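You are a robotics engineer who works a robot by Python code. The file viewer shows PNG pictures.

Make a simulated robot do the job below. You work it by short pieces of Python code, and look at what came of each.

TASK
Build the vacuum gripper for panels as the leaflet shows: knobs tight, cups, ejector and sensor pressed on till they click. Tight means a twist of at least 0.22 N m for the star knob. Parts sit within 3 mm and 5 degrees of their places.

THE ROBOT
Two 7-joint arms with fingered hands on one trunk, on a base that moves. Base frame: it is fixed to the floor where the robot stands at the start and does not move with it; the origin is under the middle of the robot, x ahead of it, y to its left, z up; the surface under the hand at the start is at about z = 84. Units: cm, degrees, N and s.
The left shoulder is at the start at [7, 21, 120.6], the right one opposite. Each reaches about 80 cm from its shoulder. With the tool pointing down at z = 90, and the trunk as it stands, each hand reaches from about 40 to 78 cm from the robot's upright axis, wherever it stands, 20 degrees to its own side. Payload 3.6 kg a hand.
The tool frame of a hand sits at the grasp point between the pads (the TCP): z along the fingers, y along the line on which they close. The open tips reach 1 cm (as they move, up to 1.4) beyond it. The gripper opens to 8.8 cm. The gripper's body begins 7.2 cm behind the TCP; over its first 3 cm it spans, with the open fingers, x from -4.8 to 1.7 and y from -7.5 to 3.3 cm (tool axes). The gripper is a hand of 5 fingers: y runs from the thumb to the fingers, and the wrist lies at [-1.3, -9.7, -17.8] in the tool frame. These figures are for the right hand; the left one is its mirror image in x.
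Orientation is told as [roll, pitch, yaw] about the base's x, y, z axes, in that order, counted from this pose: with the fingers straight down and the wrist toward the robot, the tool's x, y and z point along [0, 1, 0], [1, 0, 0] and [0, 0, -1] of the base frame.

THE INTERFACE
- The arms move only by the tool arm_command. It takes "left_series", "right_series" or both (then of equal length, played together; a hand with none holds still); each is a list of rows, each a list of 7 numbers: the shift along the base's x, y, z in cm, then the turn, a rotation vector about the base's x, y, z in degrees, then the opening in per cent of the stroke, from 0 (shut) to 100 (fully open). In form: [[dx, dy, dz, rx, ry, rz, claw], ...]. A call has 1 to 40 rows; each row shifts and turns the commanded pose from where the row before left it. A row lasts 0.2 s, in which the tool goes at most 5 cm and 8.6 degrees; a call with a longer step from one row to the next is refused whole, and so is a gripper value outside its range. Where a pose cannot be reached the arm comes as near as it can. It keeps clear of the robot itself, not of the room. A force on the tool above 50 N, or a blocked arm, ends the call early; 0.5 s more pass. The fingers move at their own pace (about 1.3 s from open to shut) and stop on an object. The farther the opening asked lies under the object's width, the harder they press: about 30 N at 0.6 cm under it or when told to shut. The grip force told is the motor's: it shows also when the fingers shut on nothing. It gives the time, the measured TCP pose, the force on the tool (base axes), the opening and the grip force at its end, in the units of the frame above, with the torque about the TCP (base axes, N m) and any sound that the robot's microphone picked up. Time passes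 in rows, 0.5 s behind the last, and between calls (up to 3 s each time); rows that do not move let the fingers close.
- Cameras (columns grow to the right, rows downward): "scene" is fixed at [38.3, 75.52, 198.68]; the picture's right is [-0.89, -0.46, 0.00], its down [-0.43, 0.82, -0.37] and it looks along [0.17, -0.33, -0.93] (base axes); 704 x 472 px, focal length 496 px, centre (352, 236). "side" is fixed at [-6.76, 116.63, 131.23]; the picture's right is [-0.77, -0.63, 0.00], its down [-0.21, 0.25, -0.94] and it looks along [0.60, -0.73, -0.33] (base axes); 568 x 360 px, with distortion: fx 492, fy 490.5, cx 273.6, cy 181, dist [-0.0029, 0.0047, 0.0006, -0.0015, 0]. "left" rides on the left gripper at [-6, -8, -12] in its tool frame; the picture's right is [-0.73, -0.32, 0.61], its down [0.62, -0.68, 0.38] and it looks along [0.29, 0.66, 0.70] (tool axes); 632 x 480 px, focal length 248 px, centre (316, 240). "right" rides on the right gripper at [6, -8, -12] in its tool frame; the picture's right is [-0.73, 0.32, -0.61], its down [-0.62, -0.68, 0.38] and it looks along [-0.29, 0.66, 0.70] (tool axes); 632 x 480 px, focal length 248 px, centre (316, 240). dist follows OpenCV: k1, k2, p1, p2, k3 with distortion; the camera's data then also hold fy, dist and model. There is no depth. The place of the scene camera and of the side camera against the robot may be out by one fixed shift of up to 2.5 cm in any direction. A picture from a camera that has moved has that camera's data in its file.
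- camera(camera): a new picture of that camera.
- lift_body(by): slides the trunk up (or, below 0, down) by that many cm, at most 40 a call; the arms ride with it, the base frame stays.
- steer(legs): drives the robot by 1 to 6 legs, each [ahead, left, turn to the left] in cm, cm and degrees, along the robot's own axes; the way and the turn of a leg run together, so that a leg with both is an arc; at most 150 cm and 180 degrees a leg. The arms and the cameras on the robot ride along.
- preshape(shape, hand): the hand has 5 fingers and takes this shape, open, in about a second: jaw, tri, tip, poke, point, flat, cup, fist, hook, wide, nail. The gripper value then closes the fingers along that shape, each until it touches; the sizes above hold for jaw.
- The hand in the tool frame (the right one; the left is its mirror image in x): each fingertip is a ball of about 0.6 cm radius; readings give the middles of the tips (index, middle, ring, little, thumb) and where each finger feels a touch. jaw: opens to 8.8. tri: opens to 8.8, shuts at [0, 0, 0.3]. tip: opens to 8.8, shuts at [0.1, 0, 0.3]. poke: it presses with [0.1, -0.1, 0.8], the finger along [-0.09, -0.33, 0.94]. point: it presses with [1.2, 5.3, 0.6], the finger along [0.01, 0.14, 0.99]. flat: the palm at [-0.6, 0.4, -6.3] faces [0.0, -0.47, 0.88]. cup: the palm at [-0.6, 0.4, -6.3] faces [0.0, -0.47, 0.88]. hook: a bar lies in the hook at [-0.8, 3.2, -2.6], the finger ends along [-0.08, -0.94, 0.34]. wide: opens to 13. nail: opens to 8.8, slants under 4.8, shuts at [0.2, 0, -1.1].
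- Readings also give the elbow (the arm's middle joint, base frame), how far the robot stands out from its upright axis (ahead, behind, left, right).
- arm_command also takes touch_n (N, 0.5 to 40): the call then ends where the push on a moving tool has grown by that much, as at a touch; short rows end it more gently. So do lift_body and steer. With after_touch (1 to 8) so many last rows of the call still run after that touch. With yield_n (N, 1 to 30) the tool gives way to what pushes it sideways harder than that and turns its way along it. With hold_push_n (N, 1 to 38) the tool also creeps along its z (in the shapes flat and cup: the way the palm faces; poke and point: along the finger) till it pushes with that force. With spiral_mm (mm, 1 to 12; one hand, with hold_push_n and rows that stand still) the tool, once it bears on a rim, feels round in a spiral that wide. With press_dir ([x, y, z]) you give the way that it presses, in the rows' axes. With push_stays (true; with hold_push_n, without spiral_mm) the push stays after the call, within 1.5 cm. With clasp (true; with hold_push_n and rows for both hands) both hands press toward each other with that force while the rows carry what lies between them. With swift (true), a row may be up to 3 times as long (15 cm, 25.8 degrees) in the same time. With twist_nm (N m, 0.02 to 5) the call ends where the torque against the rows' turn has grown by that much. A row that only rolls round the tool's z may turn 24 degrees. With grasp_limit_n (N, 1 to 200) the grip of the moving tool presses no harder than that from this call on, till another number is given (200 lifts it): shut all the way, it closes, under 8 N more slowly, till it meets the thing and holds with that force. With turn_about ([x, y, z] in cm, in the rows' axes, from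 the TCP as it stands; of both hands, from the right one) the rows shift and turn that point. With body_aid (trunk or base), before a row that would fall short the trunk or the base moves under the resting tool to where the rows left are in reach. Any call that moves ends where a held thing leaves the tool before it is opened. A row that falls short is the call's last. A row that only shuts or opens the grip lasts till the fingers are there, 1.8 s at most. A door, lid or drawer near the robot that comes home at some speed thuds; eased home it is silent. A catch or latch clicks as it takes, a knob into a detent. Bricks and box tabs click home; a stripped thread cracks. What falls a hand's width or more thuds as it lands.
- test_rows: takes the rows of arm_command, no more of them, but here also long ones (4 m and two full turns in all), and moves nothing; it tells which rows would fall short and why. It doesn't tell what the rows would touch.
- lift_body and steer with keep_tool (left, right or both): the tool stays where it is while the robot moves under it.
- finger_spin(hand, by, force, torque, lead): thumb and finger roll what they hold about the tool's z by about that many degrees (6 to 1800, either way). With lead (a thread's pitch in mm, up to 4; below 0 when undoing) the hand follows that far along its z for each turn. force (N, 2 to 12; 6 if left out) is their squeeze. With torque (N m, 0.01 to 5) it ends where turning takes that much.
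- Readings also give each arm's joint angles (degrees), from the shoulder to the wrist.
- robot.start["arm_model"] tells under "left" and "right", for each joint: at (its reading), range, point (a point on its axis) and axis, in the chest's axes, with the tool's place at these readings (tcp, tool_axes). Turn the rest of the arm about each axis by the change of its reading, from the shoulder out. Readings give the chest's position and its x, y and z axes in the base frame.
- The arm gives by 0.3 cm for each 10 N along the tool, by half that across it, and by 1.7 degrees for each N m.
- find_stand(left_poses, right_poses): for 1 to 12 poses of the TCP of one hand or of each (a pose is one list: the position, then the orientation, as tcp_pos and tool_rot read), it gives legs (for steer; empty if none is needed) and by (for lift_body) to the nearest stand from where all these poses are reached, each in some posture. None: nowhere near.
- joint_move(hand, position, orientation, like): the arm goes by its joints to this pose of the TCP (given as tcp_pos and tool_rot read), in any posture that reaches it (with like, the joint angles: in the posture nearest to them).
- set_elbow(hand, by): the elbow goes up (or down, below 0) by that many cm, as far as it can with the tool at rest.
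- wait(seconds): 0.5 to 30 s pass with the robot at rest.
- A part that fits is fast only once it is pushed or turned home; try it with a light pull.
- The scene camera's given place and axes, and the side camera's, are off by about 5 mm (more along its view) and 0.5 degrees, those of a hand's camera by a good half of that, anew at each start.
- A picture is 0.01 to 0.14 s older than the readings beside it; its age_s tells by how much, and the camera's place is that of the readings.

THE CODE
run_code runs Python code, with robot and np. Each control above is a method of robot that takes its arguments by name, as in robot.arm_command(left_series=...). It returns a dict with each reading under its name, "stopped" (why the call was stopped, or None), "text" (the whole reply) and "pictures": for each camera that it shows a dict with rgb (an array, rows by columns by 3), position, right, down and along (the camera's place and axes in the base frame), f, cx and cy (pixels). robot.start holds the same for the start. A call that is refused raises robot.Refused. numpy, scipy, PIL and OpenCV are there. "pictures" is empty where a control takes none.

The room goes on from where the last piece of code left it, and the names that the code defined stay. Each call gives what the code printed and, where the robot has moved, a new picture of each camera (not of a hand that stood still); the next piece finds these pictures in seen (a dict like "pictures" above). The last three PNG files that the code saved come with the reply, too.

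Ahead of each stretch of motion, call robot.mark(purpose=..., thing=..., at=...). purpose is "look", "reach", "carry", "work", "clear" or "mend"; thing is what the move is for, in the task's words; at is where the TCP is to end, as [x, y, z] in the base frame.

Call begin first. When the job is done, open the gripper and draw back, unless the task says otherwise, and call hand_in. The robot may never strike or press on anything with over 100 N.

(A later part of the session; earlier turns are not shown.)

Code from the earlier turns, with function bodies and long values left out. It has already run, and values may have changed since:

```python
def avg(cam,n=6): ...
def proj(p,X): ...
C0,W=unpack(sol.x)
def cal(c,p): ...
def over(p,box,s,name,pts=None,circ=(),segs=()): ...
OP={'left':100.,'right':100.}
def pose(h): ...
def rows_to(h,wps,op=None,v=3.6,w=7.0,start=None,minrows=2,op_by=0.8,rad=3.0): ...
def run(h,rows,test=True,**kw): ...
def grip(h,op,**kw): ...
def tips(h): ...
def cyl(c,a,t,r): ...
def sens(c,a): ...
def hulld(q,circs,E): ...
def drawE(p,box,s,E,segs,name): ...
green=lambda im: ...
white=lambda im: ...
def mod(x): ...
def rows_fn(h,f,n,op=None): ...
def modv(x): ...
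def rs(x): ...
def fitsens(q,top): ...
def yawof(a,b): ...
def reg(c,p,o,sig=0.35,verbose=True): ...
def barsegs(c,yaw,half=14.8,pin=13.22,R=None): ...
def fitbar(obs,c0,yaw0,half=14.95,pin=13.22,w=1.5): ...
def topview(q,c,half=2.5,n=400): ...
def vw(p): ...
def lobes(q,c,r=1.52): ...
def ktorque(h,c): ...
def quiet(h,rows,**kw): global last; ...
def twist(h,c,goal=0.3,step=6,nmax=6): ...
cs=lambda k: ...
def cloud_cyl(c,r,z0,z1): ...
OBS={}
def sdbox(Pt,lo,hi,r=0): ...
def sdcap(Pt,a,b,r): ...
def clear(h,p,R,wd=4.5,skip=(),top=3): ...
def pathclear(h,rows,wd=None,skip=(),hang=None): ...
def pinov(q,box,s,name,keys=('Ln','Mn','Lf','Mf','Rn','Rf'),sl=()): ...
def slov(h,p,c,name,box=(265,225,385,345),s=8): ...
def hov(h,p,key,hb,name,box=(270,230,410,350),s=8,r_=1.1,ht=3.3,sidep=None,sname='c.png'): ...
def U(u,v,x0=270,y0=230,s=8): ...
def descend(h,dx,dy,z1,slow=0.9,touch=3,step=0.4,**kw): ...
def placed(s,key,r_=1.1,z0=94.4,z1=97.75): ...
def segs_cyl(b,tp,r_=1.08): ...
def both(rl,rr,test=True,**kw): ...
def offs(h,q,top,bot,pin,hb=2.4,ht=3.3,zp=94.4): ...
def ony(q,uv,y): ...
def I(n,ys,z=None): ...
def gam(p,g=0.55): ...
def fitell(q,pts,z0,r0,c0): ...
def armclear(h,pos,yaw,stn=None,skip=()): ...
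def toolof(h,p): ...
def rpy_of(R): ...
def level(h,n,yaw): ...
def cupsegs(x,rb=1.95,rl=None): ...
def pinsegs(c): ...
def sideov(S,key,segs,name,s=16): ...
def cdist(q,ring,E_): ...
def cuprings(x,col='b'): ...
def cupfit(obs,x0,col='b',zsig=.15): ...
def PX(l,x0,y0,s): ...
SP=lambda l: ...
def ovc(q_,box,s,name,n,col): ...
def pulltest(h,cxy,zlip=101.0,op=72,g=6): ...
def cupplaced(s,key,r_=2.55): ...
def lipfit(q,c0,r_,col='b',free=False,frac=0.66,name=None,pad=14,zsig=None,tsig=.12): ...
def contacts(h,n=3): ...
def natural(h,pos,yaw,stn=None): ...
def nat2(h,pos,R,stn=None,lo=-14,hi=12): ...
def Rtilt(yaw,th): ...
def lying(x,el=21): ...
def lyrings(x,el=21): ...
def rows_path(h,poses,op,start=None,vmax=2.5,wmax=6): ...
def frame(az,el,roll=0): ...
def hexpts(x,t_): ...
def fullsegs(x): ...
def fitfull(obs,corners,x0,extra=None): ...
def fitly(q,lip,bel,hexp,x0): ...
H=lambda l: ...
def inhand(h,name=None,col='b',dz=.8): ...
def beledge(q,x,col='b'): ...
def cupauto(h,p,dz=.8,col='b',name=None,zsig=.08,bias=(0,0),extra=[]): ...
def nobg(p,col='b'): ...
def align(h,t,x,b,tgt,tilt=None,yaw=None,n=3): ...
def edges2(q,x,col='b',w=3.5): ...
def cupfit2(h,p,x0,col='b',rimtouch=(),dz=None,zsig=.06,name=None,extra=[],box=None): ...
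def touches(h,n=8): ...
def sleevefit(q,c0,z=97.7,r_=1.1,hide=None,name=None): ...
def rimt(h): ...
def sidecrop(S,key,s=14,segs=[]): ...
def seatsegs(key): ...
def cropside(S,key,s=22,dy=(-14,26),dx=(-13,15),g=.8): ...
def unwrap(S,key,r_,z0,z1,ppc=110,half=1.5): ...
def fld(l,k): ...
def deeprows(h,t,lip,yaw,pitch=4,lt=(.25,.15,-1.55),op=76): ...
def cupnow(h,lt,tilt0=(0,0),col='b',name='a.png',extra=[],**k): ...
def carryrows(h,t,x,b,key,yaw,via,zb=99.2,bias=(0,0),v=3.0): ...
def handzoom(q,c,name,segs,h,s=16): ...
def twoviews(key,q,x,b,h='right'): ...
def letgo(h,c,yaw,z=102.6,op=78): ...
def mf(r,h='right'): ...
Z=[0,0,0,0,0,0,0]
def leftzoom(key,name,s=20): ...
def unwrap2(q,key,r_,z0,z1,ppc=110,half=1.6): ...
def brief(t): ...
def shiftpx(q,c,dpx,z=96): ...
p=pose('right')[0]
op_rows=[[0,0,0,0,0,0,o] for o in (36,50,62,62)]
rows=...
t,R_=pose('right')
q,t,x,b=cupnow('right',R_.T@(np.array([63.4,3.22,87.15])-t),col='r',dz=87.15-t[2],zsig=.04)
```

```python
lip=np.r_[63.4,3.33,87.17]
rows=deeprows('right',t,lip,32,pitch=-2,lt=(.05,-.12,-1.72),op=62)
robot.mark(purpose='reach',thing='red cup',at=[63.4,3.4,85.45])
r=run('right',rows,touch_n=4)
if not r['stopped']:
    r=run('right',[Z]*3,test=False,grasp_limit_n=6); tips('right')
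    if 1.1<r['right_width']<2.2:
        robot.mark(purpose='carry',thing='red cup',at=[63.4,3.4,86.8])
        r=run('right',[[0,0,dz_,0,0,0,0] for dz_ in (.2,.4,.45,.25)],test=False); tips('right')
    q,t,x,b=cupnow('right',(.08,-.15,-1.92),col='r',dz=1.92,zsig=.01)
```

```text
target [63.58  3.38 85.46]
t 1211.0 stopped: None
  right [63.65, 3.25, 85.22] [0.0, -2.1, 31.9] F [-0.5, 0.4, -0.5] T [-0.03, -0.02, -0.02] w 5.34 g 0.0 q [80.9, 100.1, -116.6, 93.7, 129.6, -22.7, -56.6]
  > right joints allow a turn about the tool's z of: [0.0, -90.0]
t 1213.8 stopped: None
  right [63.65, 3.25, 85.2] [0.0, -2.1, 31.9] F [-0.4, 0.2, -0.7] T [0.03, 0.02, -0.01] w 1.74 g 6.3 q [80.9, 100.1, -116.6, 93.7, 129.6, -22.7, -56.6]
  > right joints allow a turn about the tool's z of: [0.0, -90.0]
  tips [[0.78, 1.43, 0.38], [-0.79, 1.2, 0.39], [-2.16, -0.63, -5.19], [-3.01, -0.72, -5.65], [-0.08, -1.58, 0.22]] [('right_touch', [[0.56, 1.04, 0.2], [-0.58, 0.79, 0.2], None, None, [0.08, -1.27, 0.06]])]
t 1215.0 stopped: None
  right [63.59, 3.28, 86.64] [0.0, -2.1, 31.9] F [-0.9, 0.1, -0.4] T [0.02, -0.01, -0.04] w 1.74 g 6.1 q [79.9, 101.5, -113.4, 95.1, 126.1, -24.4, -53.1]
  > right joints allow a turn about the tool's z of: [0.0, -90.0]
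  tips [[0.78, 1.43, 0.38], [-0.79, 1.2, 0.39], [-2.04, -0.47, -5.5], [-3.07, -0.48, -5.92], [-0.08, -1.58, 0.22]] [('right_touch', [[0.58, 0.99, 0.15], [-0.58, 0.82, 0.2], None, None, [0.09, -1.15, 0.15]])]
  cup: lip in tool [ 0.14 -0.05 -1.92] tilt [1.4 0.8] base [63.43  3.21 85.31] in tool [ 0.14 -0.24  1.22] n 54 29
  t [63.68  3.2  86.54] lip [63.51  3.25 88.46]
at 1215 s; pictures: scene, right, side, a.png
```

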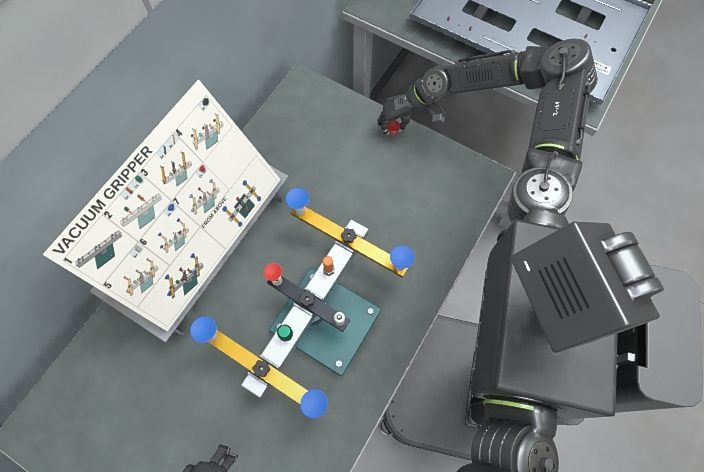

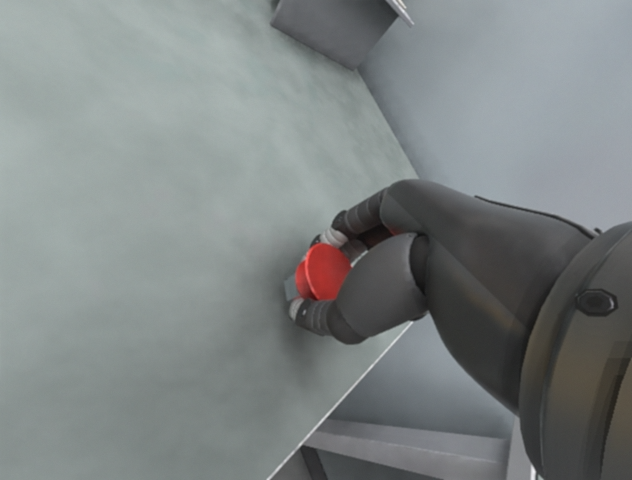

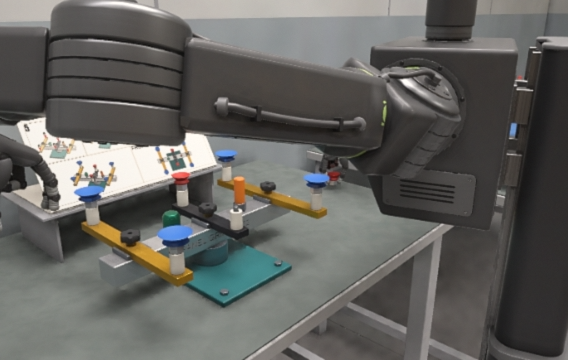

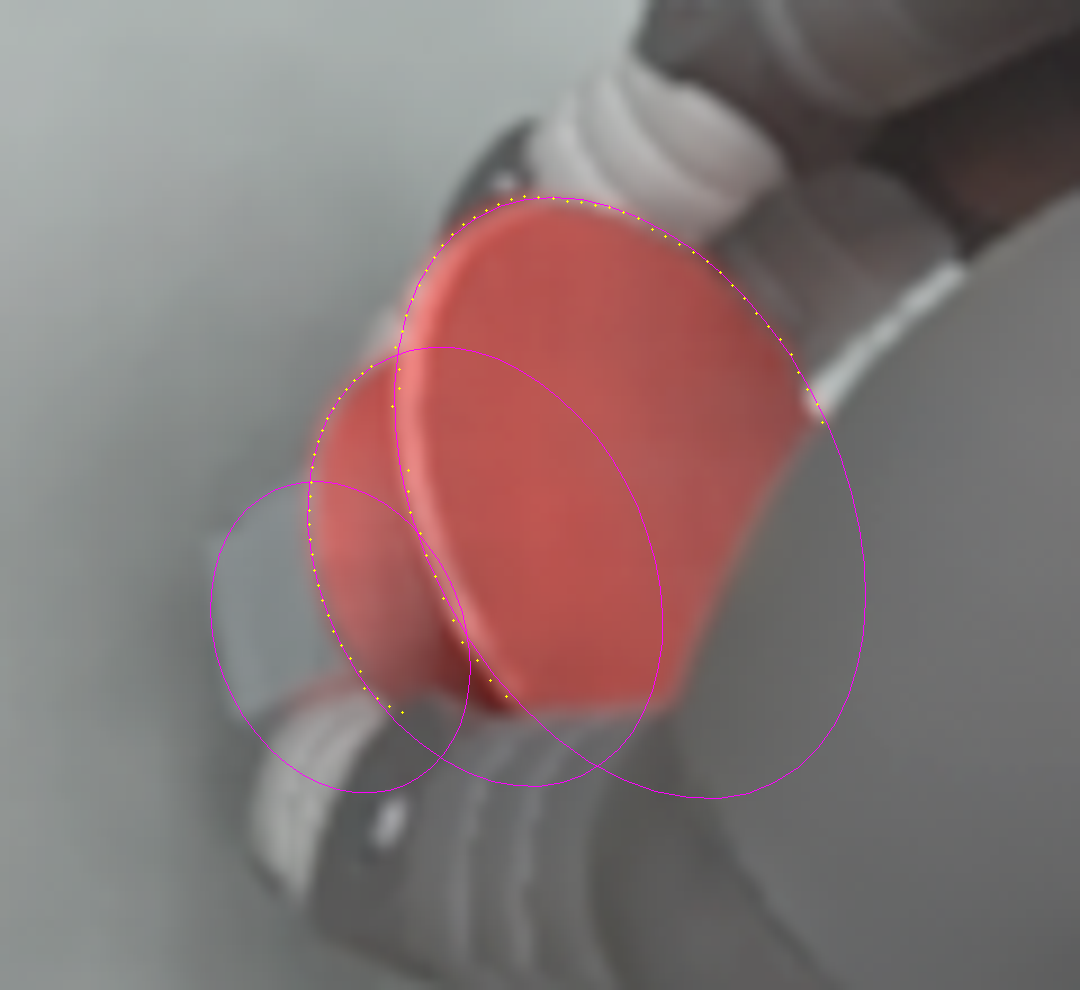

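```python
OBS.pop('r2',None)
rows=carryrows('right',t,x,b,'Mn',108,via=[((62.8,5.5,97),.05),((56,28,106.5),.55),((51.5,49,105.5),.9)],zb=99.1,bias=(0.5,0.3),v=3.8)
print(len(rows),pathclear('right',rows,wd=3.5,skip=('Mn',),hang=(1.5,1.3)))
print(robot.test_rows(right_series=rows)['text'])
```

```text
e [ -0.1  -3.1 108. ] tg [ 50.8   56.96 100.33] (26, array([ 100.,   34., -107.,  118.,  104.,  -37.,  -18.]), array([ 48.,   9., 124.]))
21 [(3.7, 'held-barM'), (4.7, 'barM'), (5.7, 'held-ej'), (5.7, 'held-knobM')]
every row is in reach
right fingertips at the last pose, as now bent (base frame): [[49.7, 58.1, 100.0], [51.2, 58.3, 100.0], [53.0, 56.8, 105.7], [54.0, 57.1, 106.1], [51.3, 55.4, 100.0]]
at 1215 s; pictures: scene, side
```

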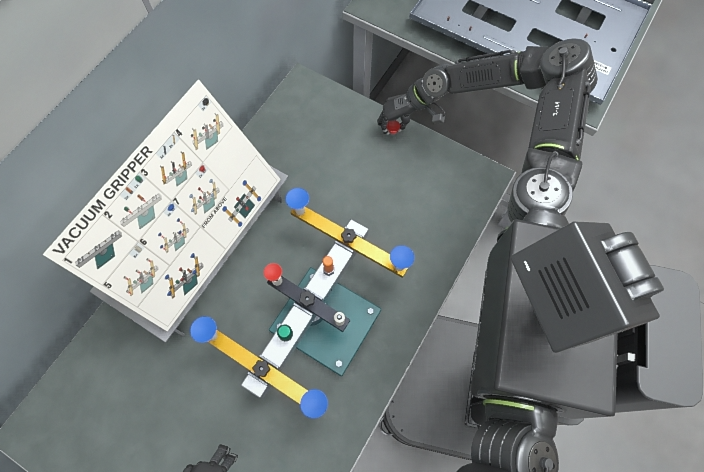

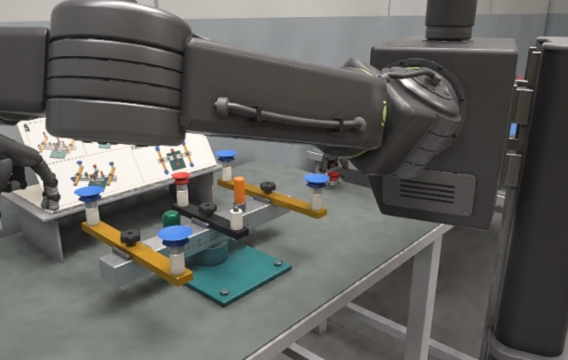

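```python
robot.mark(purpose='carry',thing='red cup',at=[50.8,56.95,100.35])
r=run('right',rows,test=False); tips('right')
q,t,x,b=cupnow('right',(.14,-.05,-1.92),col='r',dz=1.92,zsig=.01,name=None,tilt0=(0,0))
handzoom(q,W['Mn'],'a.png',pinsegs(b)[:2]+cuprings(x,'r')[1:]+[cyl(np.r_[b[:2],97.7],[0,0,1],0,.52)],'right')
Lq=cal('left',avg('left',16)); u=np.ravel(proj(Lq,np.r_[W['Mn'][:2],98.5])).astype(int)
over(gam(Lq,.7),(u[0]-24,u[1]-24,u[0]+24,u[1]+24),20,'b.png',segs=[np.array([np.r_[W['Mn'][:2],94.4],np.r_[W['Mn'][:2],103]])]+pinsegs(W['Mn'])[:2])
S=avg('side',12); sideov(S,'Mn',[np.array([np.r_[W['Mn'][:2],94.4],np.r_[W['Mn'][:2],103]])],'c.png')
```

```text
t 1220.6 stopped: None
  right [50.76, 56.95, 100.28] [-0.1, -3.1, 108.3] F [0.3, -0.3, 0.5] T [-0.01, -0.01, -0.02] w 1.67 g 6.6 q [82.3, 36.7, -86.7, 119.2, 92.7, -52.6, -14.1]
  > right joints allow a turn about the tool's z of: [190.0, -130.0]
  tips [[0.65, 1.29, 0.3], [-0.66, 1.22, 0.24], [-2.08, -0.43, -5.5], [-3.07, -0.48, -5.92], [-0.08, -1.58, 0.22]] [('right_touch', [[0.59, 0.93, 0.34], [-0.49, 0.77, 0.22], None, None, [0.11, -1.2, 0.26]])]
  cup: lip in tool [ 0.12 -0.05 -1.92] tilt [1.  0.2] base [50.63 56.77 99.04] in tool [ 0.18 -0.21  1.22] n 57 31
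  t [ 50.75  56.96 100.27] lip [ 50.68  56.79 102.19]
at 1221 s; pictures: scene, right, side, a.png, b.png, c.png
```

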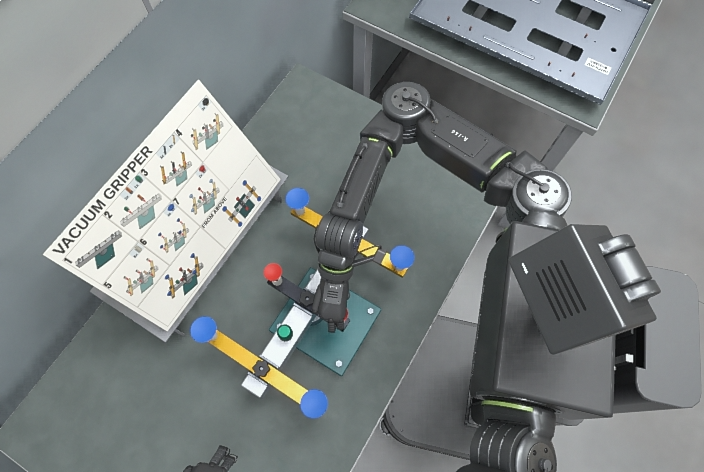

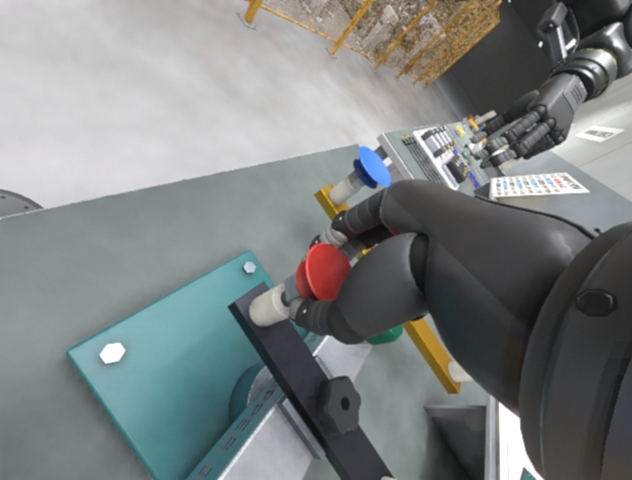

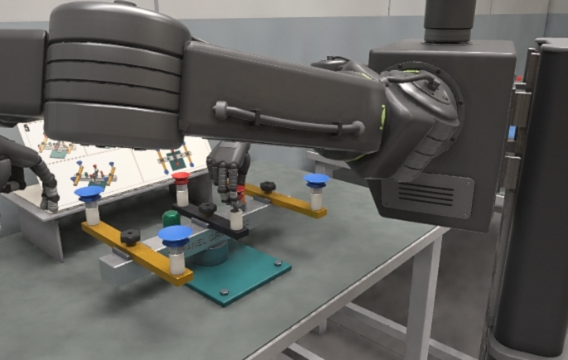

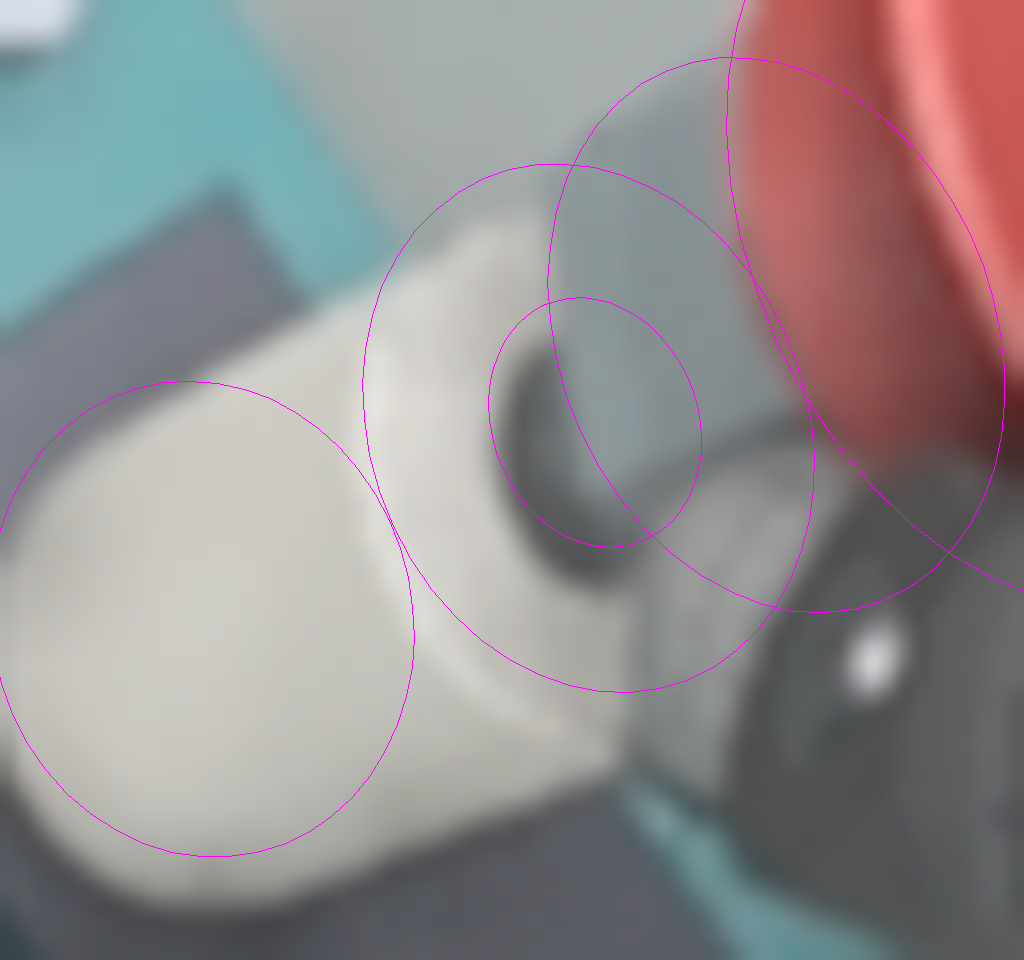

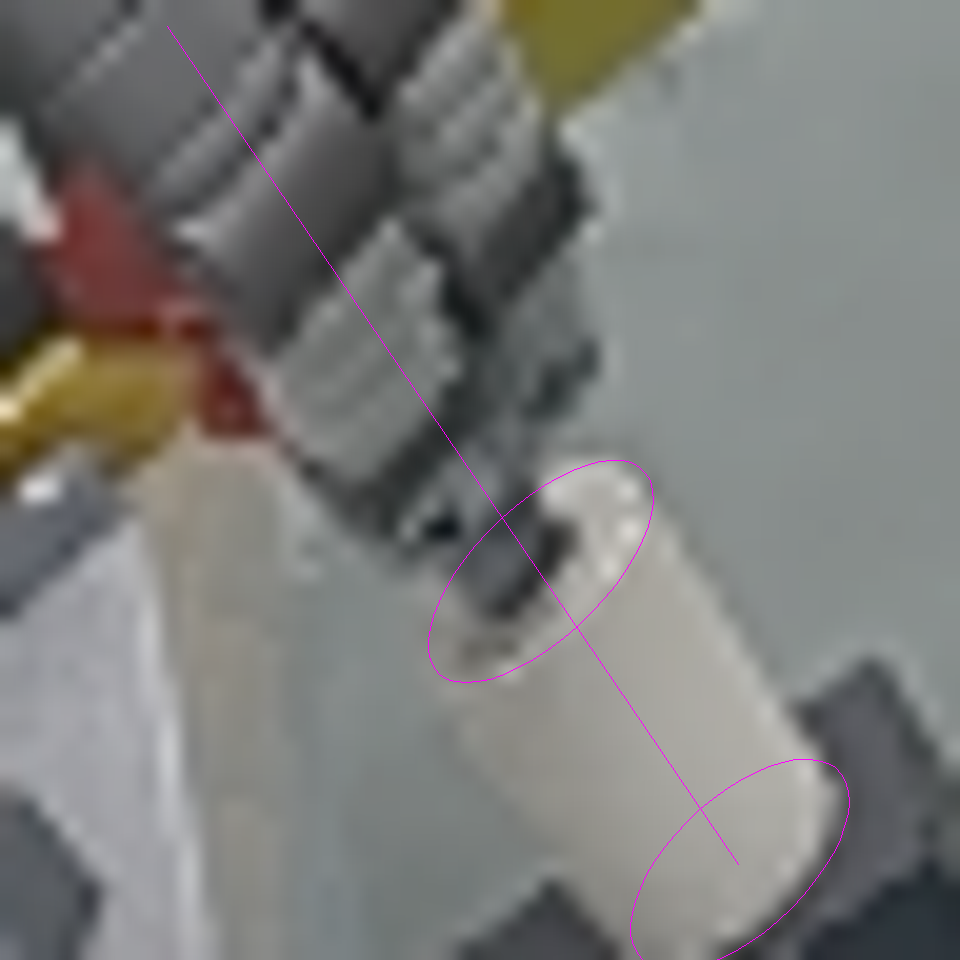

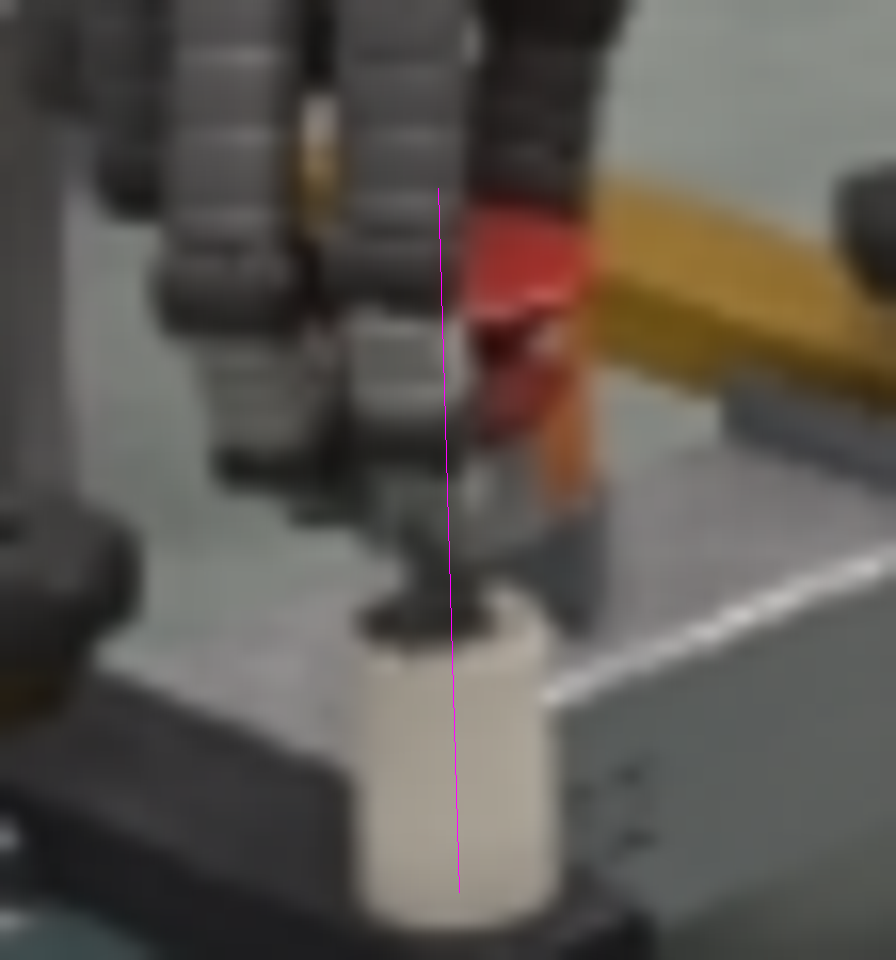

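```python
c_=shiftpx(q,b,(3/16,50/16),z=97); print(c_.round(2),(c_-b[:2]).round(2))
handzoom(q,c_,'a.png',pinsegs(c_)[:2]+[cuprings(x,'r')[2],cyl(np.r_[c_,97.7],[0,0,1],0,.53)],'right')
off=np.r_[W['Mn'][:2]-c_,0]
sideov(S,'Mn',[s_+off for s_ in cuprings(x,'r')+pinsegs(c_)],'c.png')
```

```text
[50.79 56.63] [ 0.16 -0.14]
at 1221 s; pictures: a.png, c.png
```

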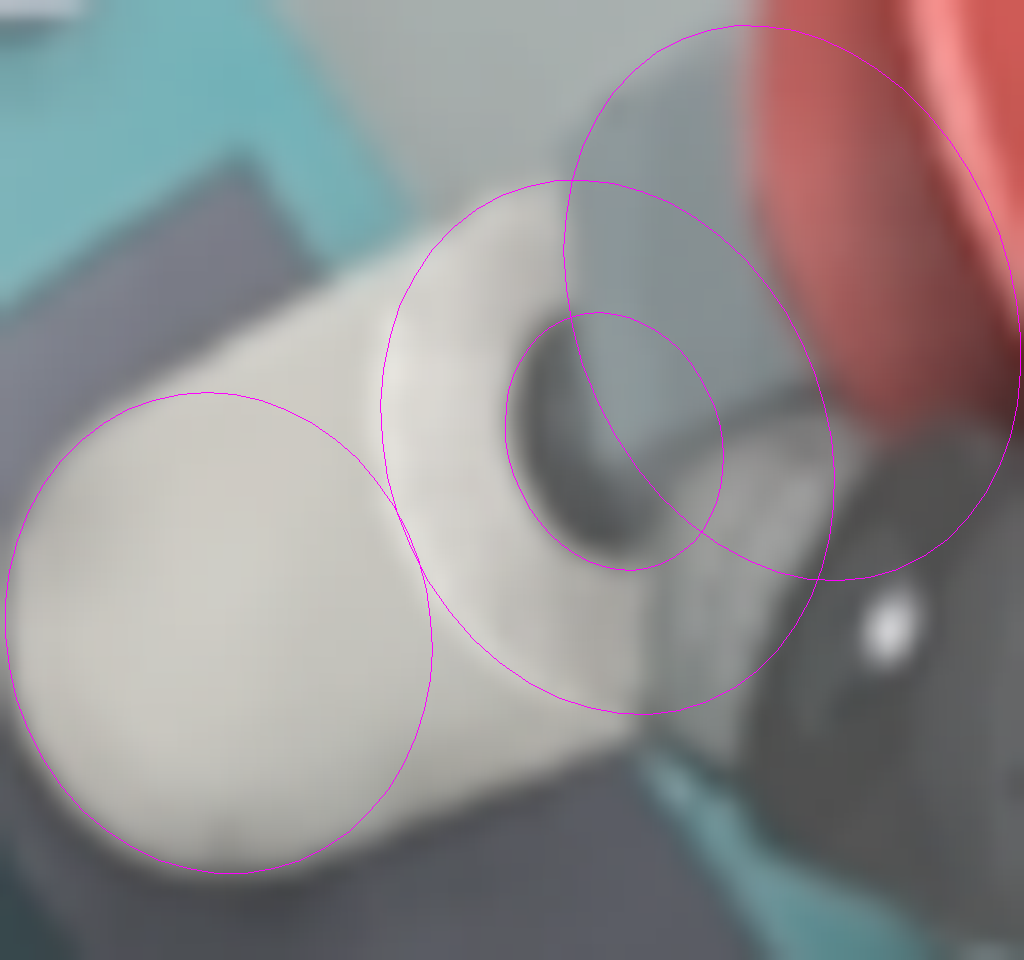

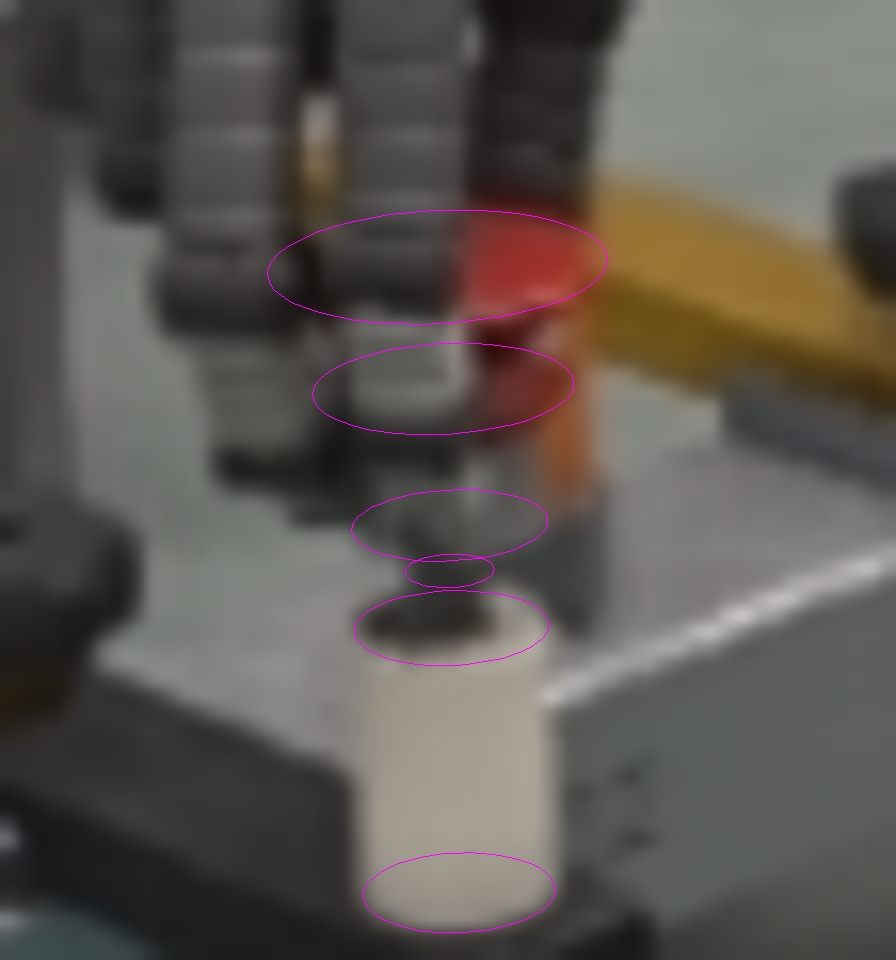

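```python
rows=align('right',t,x,b,np.r_[c_[0]-.01,c_[1]+.02,98.85],tilt=(0.8,0.0))+[[0,0,-.115,0,0,0,0]]*7
robot.mark(purpose='carry',thing='red cup',at=[50.9,56.8,99.3])
r=run('right',rows,test=False,touch_n=3); tips('right')
q,t,x,b=cupnow('right',(.14,-.05,-1.92),col='r',dz=1.92,zsig=.01,name=None,tilt0=(0,0))
handzoom(q,c_,'a.png',pinsegs(b)[:2]+cuprings(x,'r')[1:],'right')
S=avg('side',12); sideov(S,'Mn',[np.array([np.r_[W['Mn'][:2],94.4],np.r_[W['Mn'][:2],103]])],'c.png')
```

```text
shift [ 0.13 -0.12 -0.19] turn [ 0.  -0.8  0. ]
t 1223.0 stopped: None
  right [50.98, 56.91, 99.27] [-0.6, -3.1, 108.4] F [0.6, 0.2, -0.2] T [0.02, 0.06, 0.01] w 1.68 g 5.6 q [81.2, 37.0, -87.3, 119.2, 91.3, -51.8, -14.6]
  > right joints allow a turn about the tool's z of: [180.0, -140.0]
  tips [[0.65, 1.29, 0.3], [-0.66, 1.22, 0.24], [-2.08, -0.43, -5.5], [-3.07, -0.48, -5.92], [0.16, -1.57, 0.13]] [('right_touch', [[0.53, 1.0, 0.26], [-0.41, 0.73, 0.18], None, None, [0.26, -1.15, 0.22]])]
  cup: lip in tool [ 0.14 -0.05 -1.92] tilt [0.6 0.1] base [50.84 56.75 98.08] in tool [ 0.18 -0.22  1.22] n 57 30
  t [50.96 56.95 99.32] lip [ 50.87  56.76 101.23]
at 1223 s; pictures: scene, right, side, a.png, c.png
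```

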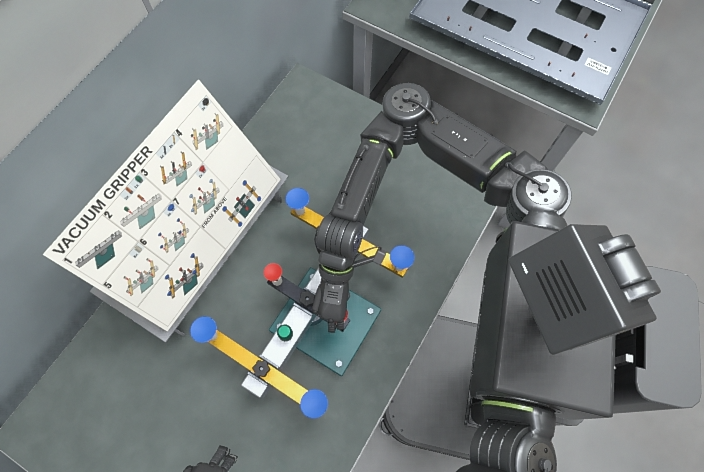

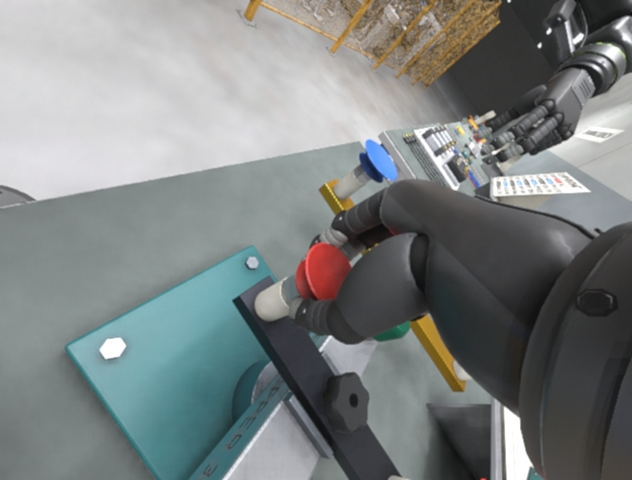

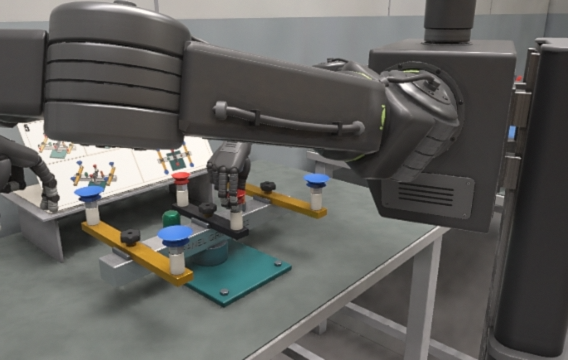

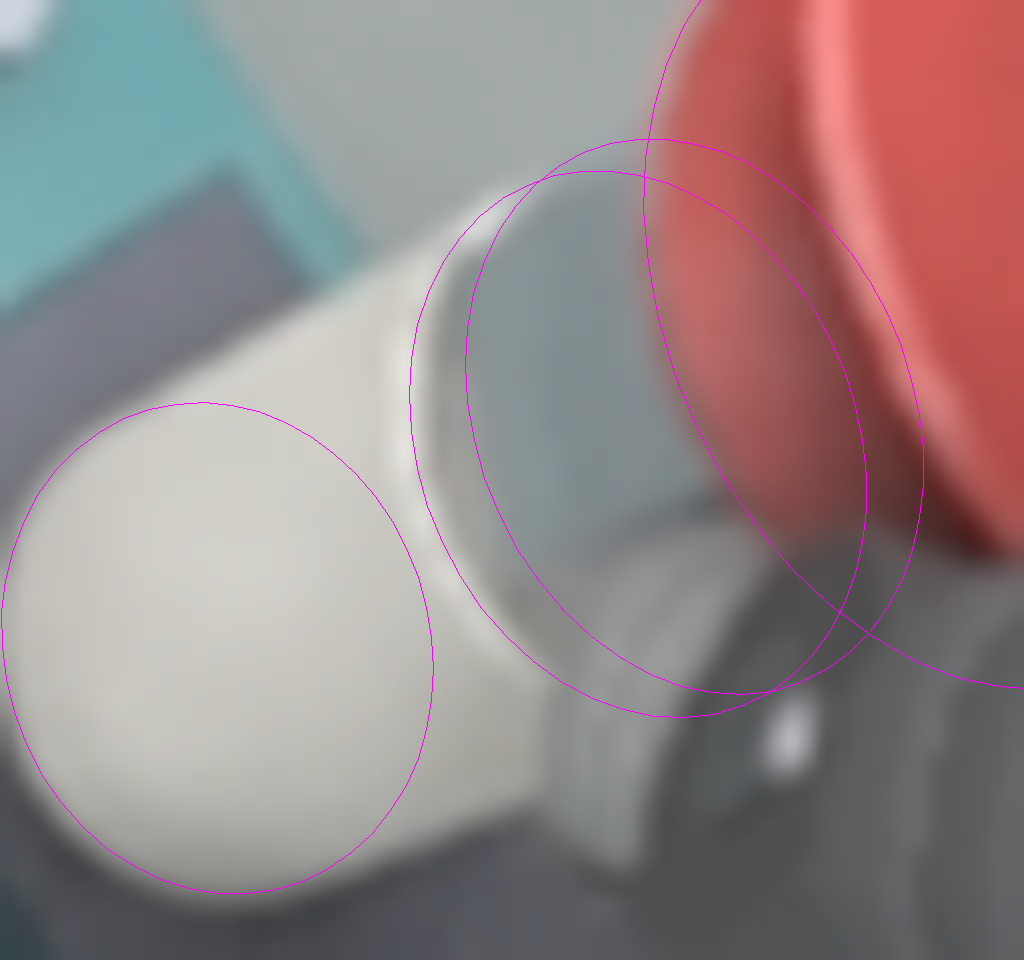

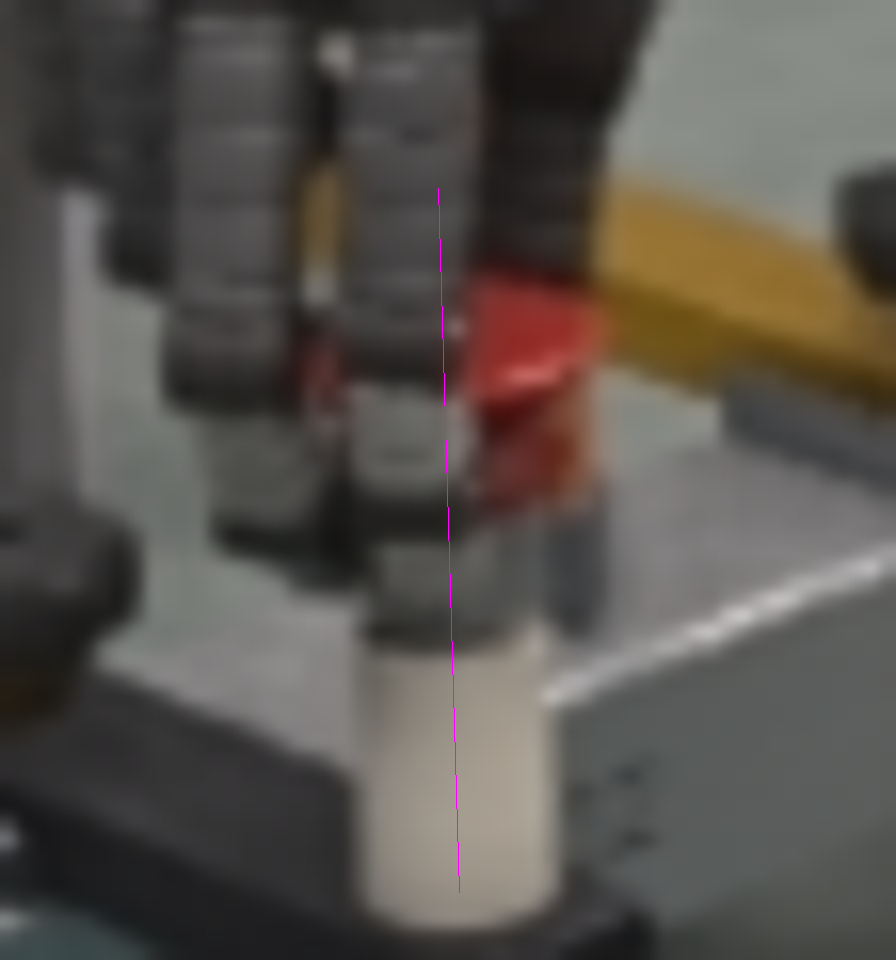

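```python
r=letgo('right',[50.82,56.72],108,op=62)
S=avg('side',16); sideov(S,'Mn',[],'c.png')
Lq=cal('left',avg('left',16)); over(gam(Lq,.7),(u[0]-24,u[1]-24,u[0]+24,u[1]+24),20,'b.png')
t,R_=pose('right')
q,t,x,b=cupnow('right',R_.T@(np.array([50.8,56.7,101.05])-t),col='r',dz=101.05-t[2],zsig=.1)
```

```text
t 1226.5 stopped: None
  right [50.98, 56.91, 99.26] [-0.6, -3.1, 108.4] F [0.5, 0.7, 0.7] T [0.01, -0.01, 0.0] w 5.44 g 0.1 q [81.2, 37.0, -87.3, 119.2, 91.3, -51.8, -14.6]
  > right joints allow a turn about the tool's z of: [180.0, -140.0]
t 1228.5 stopped: None
  right [50.74, 56.68, 102.49] [-0.2, 0.0, 107.9] F [-0.1, -0.6, 0.4] T [-0.03, 0.0, 0.02] w 5.48 g 0.0 q [85.9, 35.7, -86.0, 119.6, 94.2, -56.4, -11.1]
  > right joints allow a turn about the tool's z of: [170.0, -90.0]
  cup: lip in tool [-0.03 -0.04  1.53] tilt [-0.5 -1.2] base [50.77 56.93 97.85] in tool [-0.08  0.01  4.67] n 96 31
  t [ 50.7   56.89 102.52] lip [ 50.74  56.86 101.  ]
at 1229 s; pictures: scene, right, side, c.png, b.png, a.png
```

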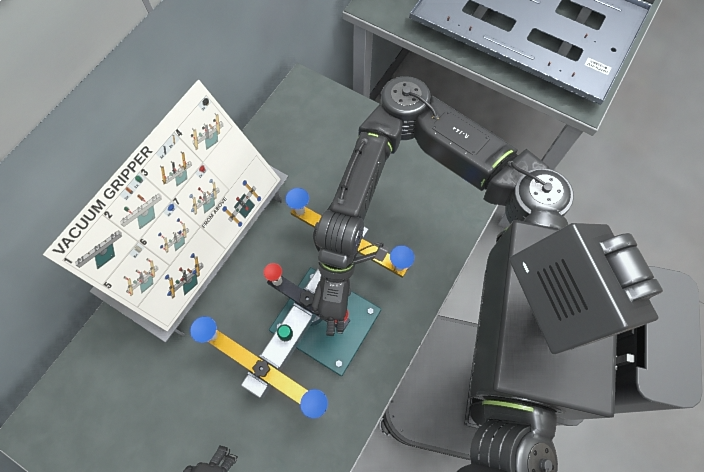

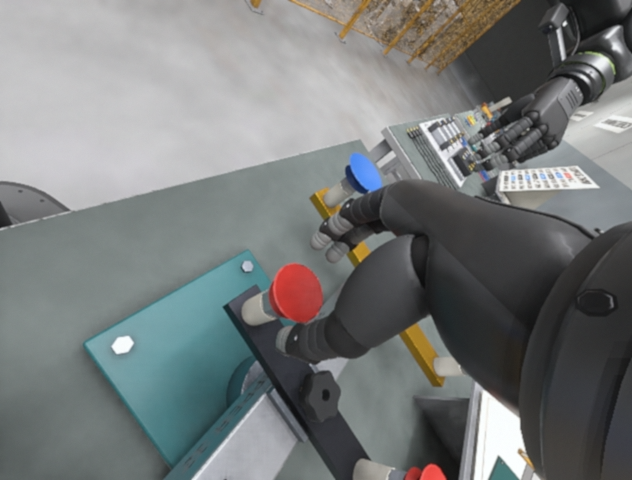

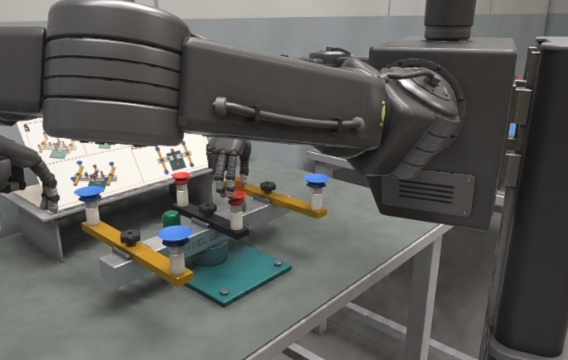

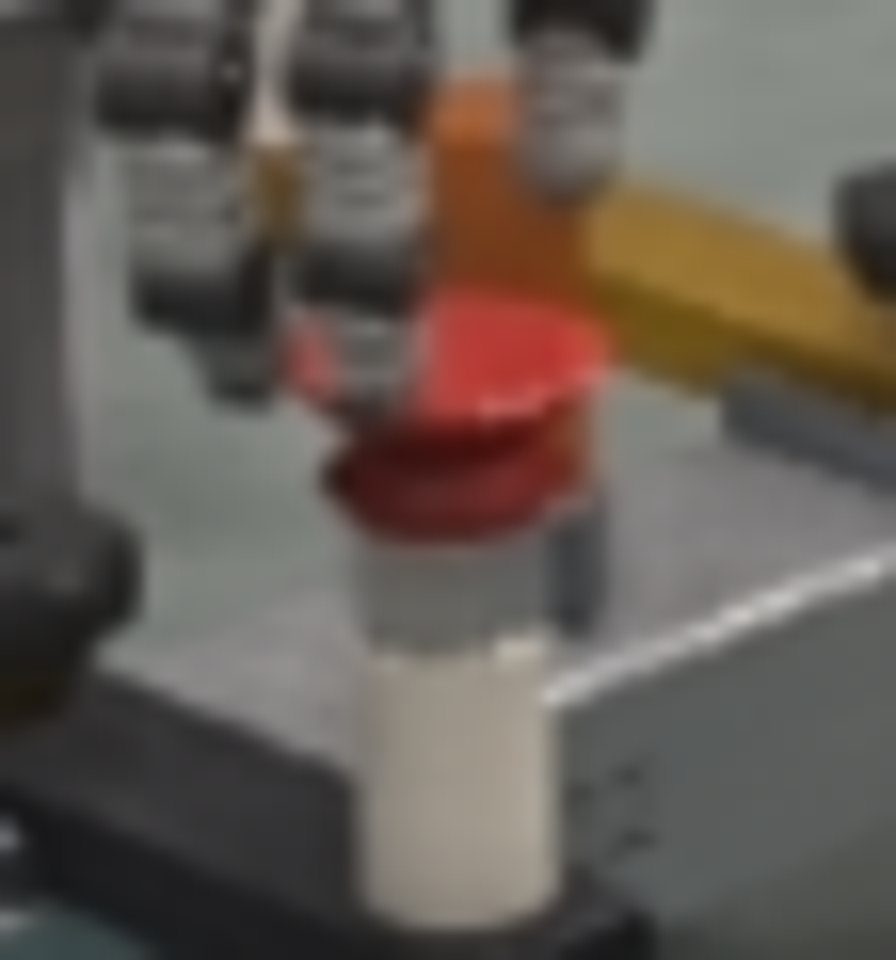

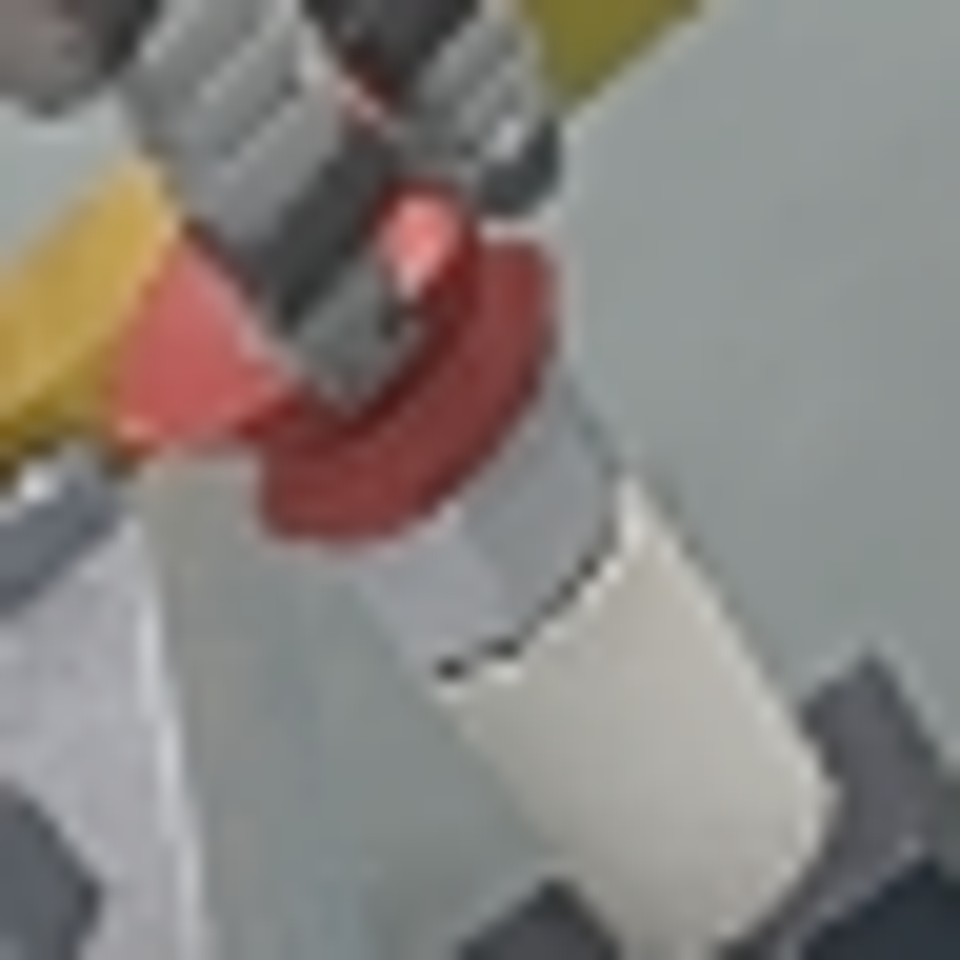

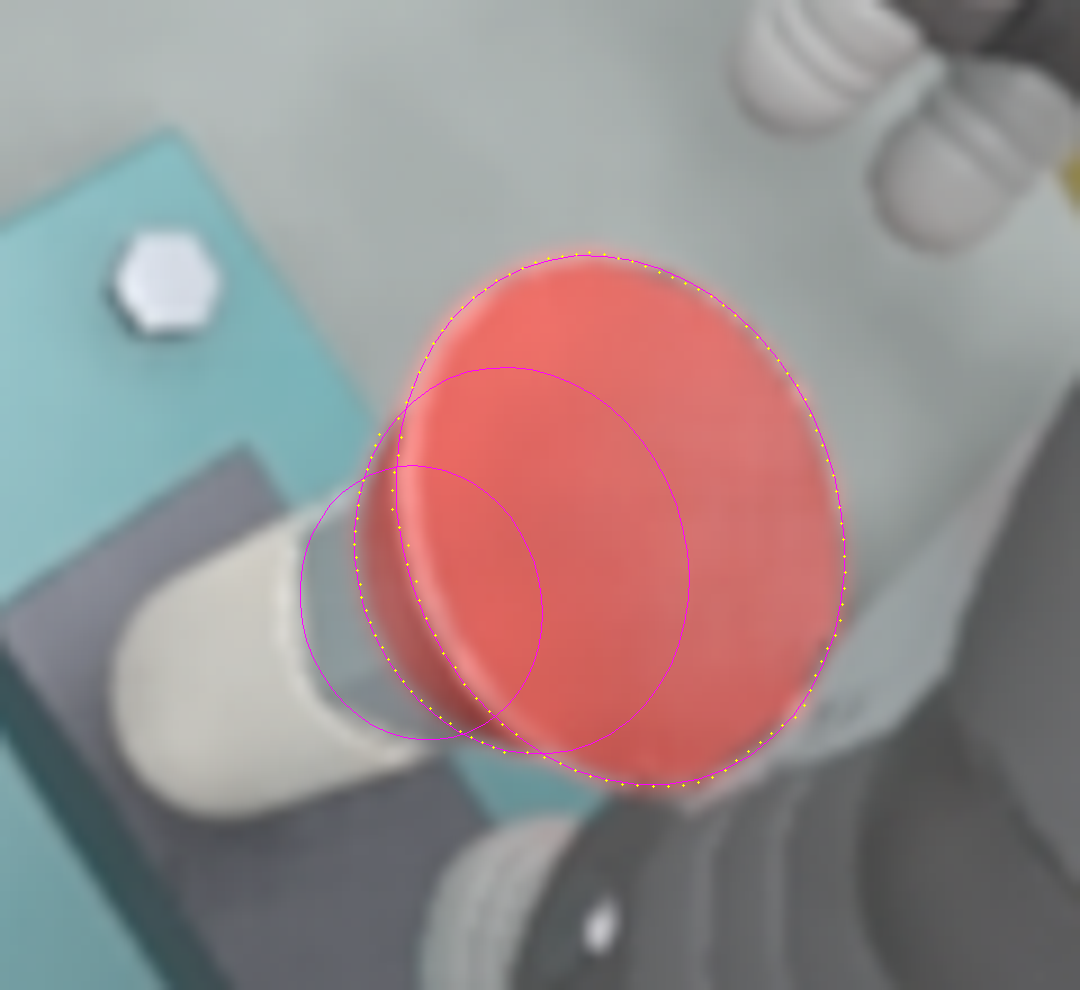

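```python
robot.mark(purpose='work',thing='red cup',at=[50.78,56.72,101.7])
r=grip('right',0,grasp_limit_n=12)
rows=[[.02,0,-.2,0,0,0,0],[.02,0,-.2,0,0,0,0]]+[[0,0,-.12,0,0,0,0]]*14
r=run('right',rows,test=False,touch_n=14)
```

```text
t 1231.0 stopped: None
  right [50.75, 56.68, 102.5] [-0.2, 0.0, 107.9] F [0.2, -0.2, 0.4] T [0.01, -0.02, 0.02] w 0.0 g 12.0 q [85.9, 35.7, -86.0, 119.6, 94.2, -56.4, -11.1]
  > right joints allow a turn about the tool's z of: [170.0, -90.0]
t 1233.9 stopped: stopped in row 12 (right hand): the force on the tool changed by as much as was asked; the commanded pose now lies on the row's line, as far along as the tool got
  right [50.82, 56.67, 101.85] [-0.2, -0.3, 107.8] F [-0.6, -0.7, 2.1] T [-0.02, 0.0, -0.03] w 0.0 g 12.3 q [84.8, 35.8, -86.3, 119.4, 93.3, -55.8, -11.6]
  > right joints allow a turn about the tool's z of: [180.0, -100.0]
  > heard: snap
  > stopped in row 12 (right hand): the force on the tool changed by as much as was asked; the commanded pose now lies on the row's line, as far along as the tool got
at 1234 s; pictures: scene, right, side
```

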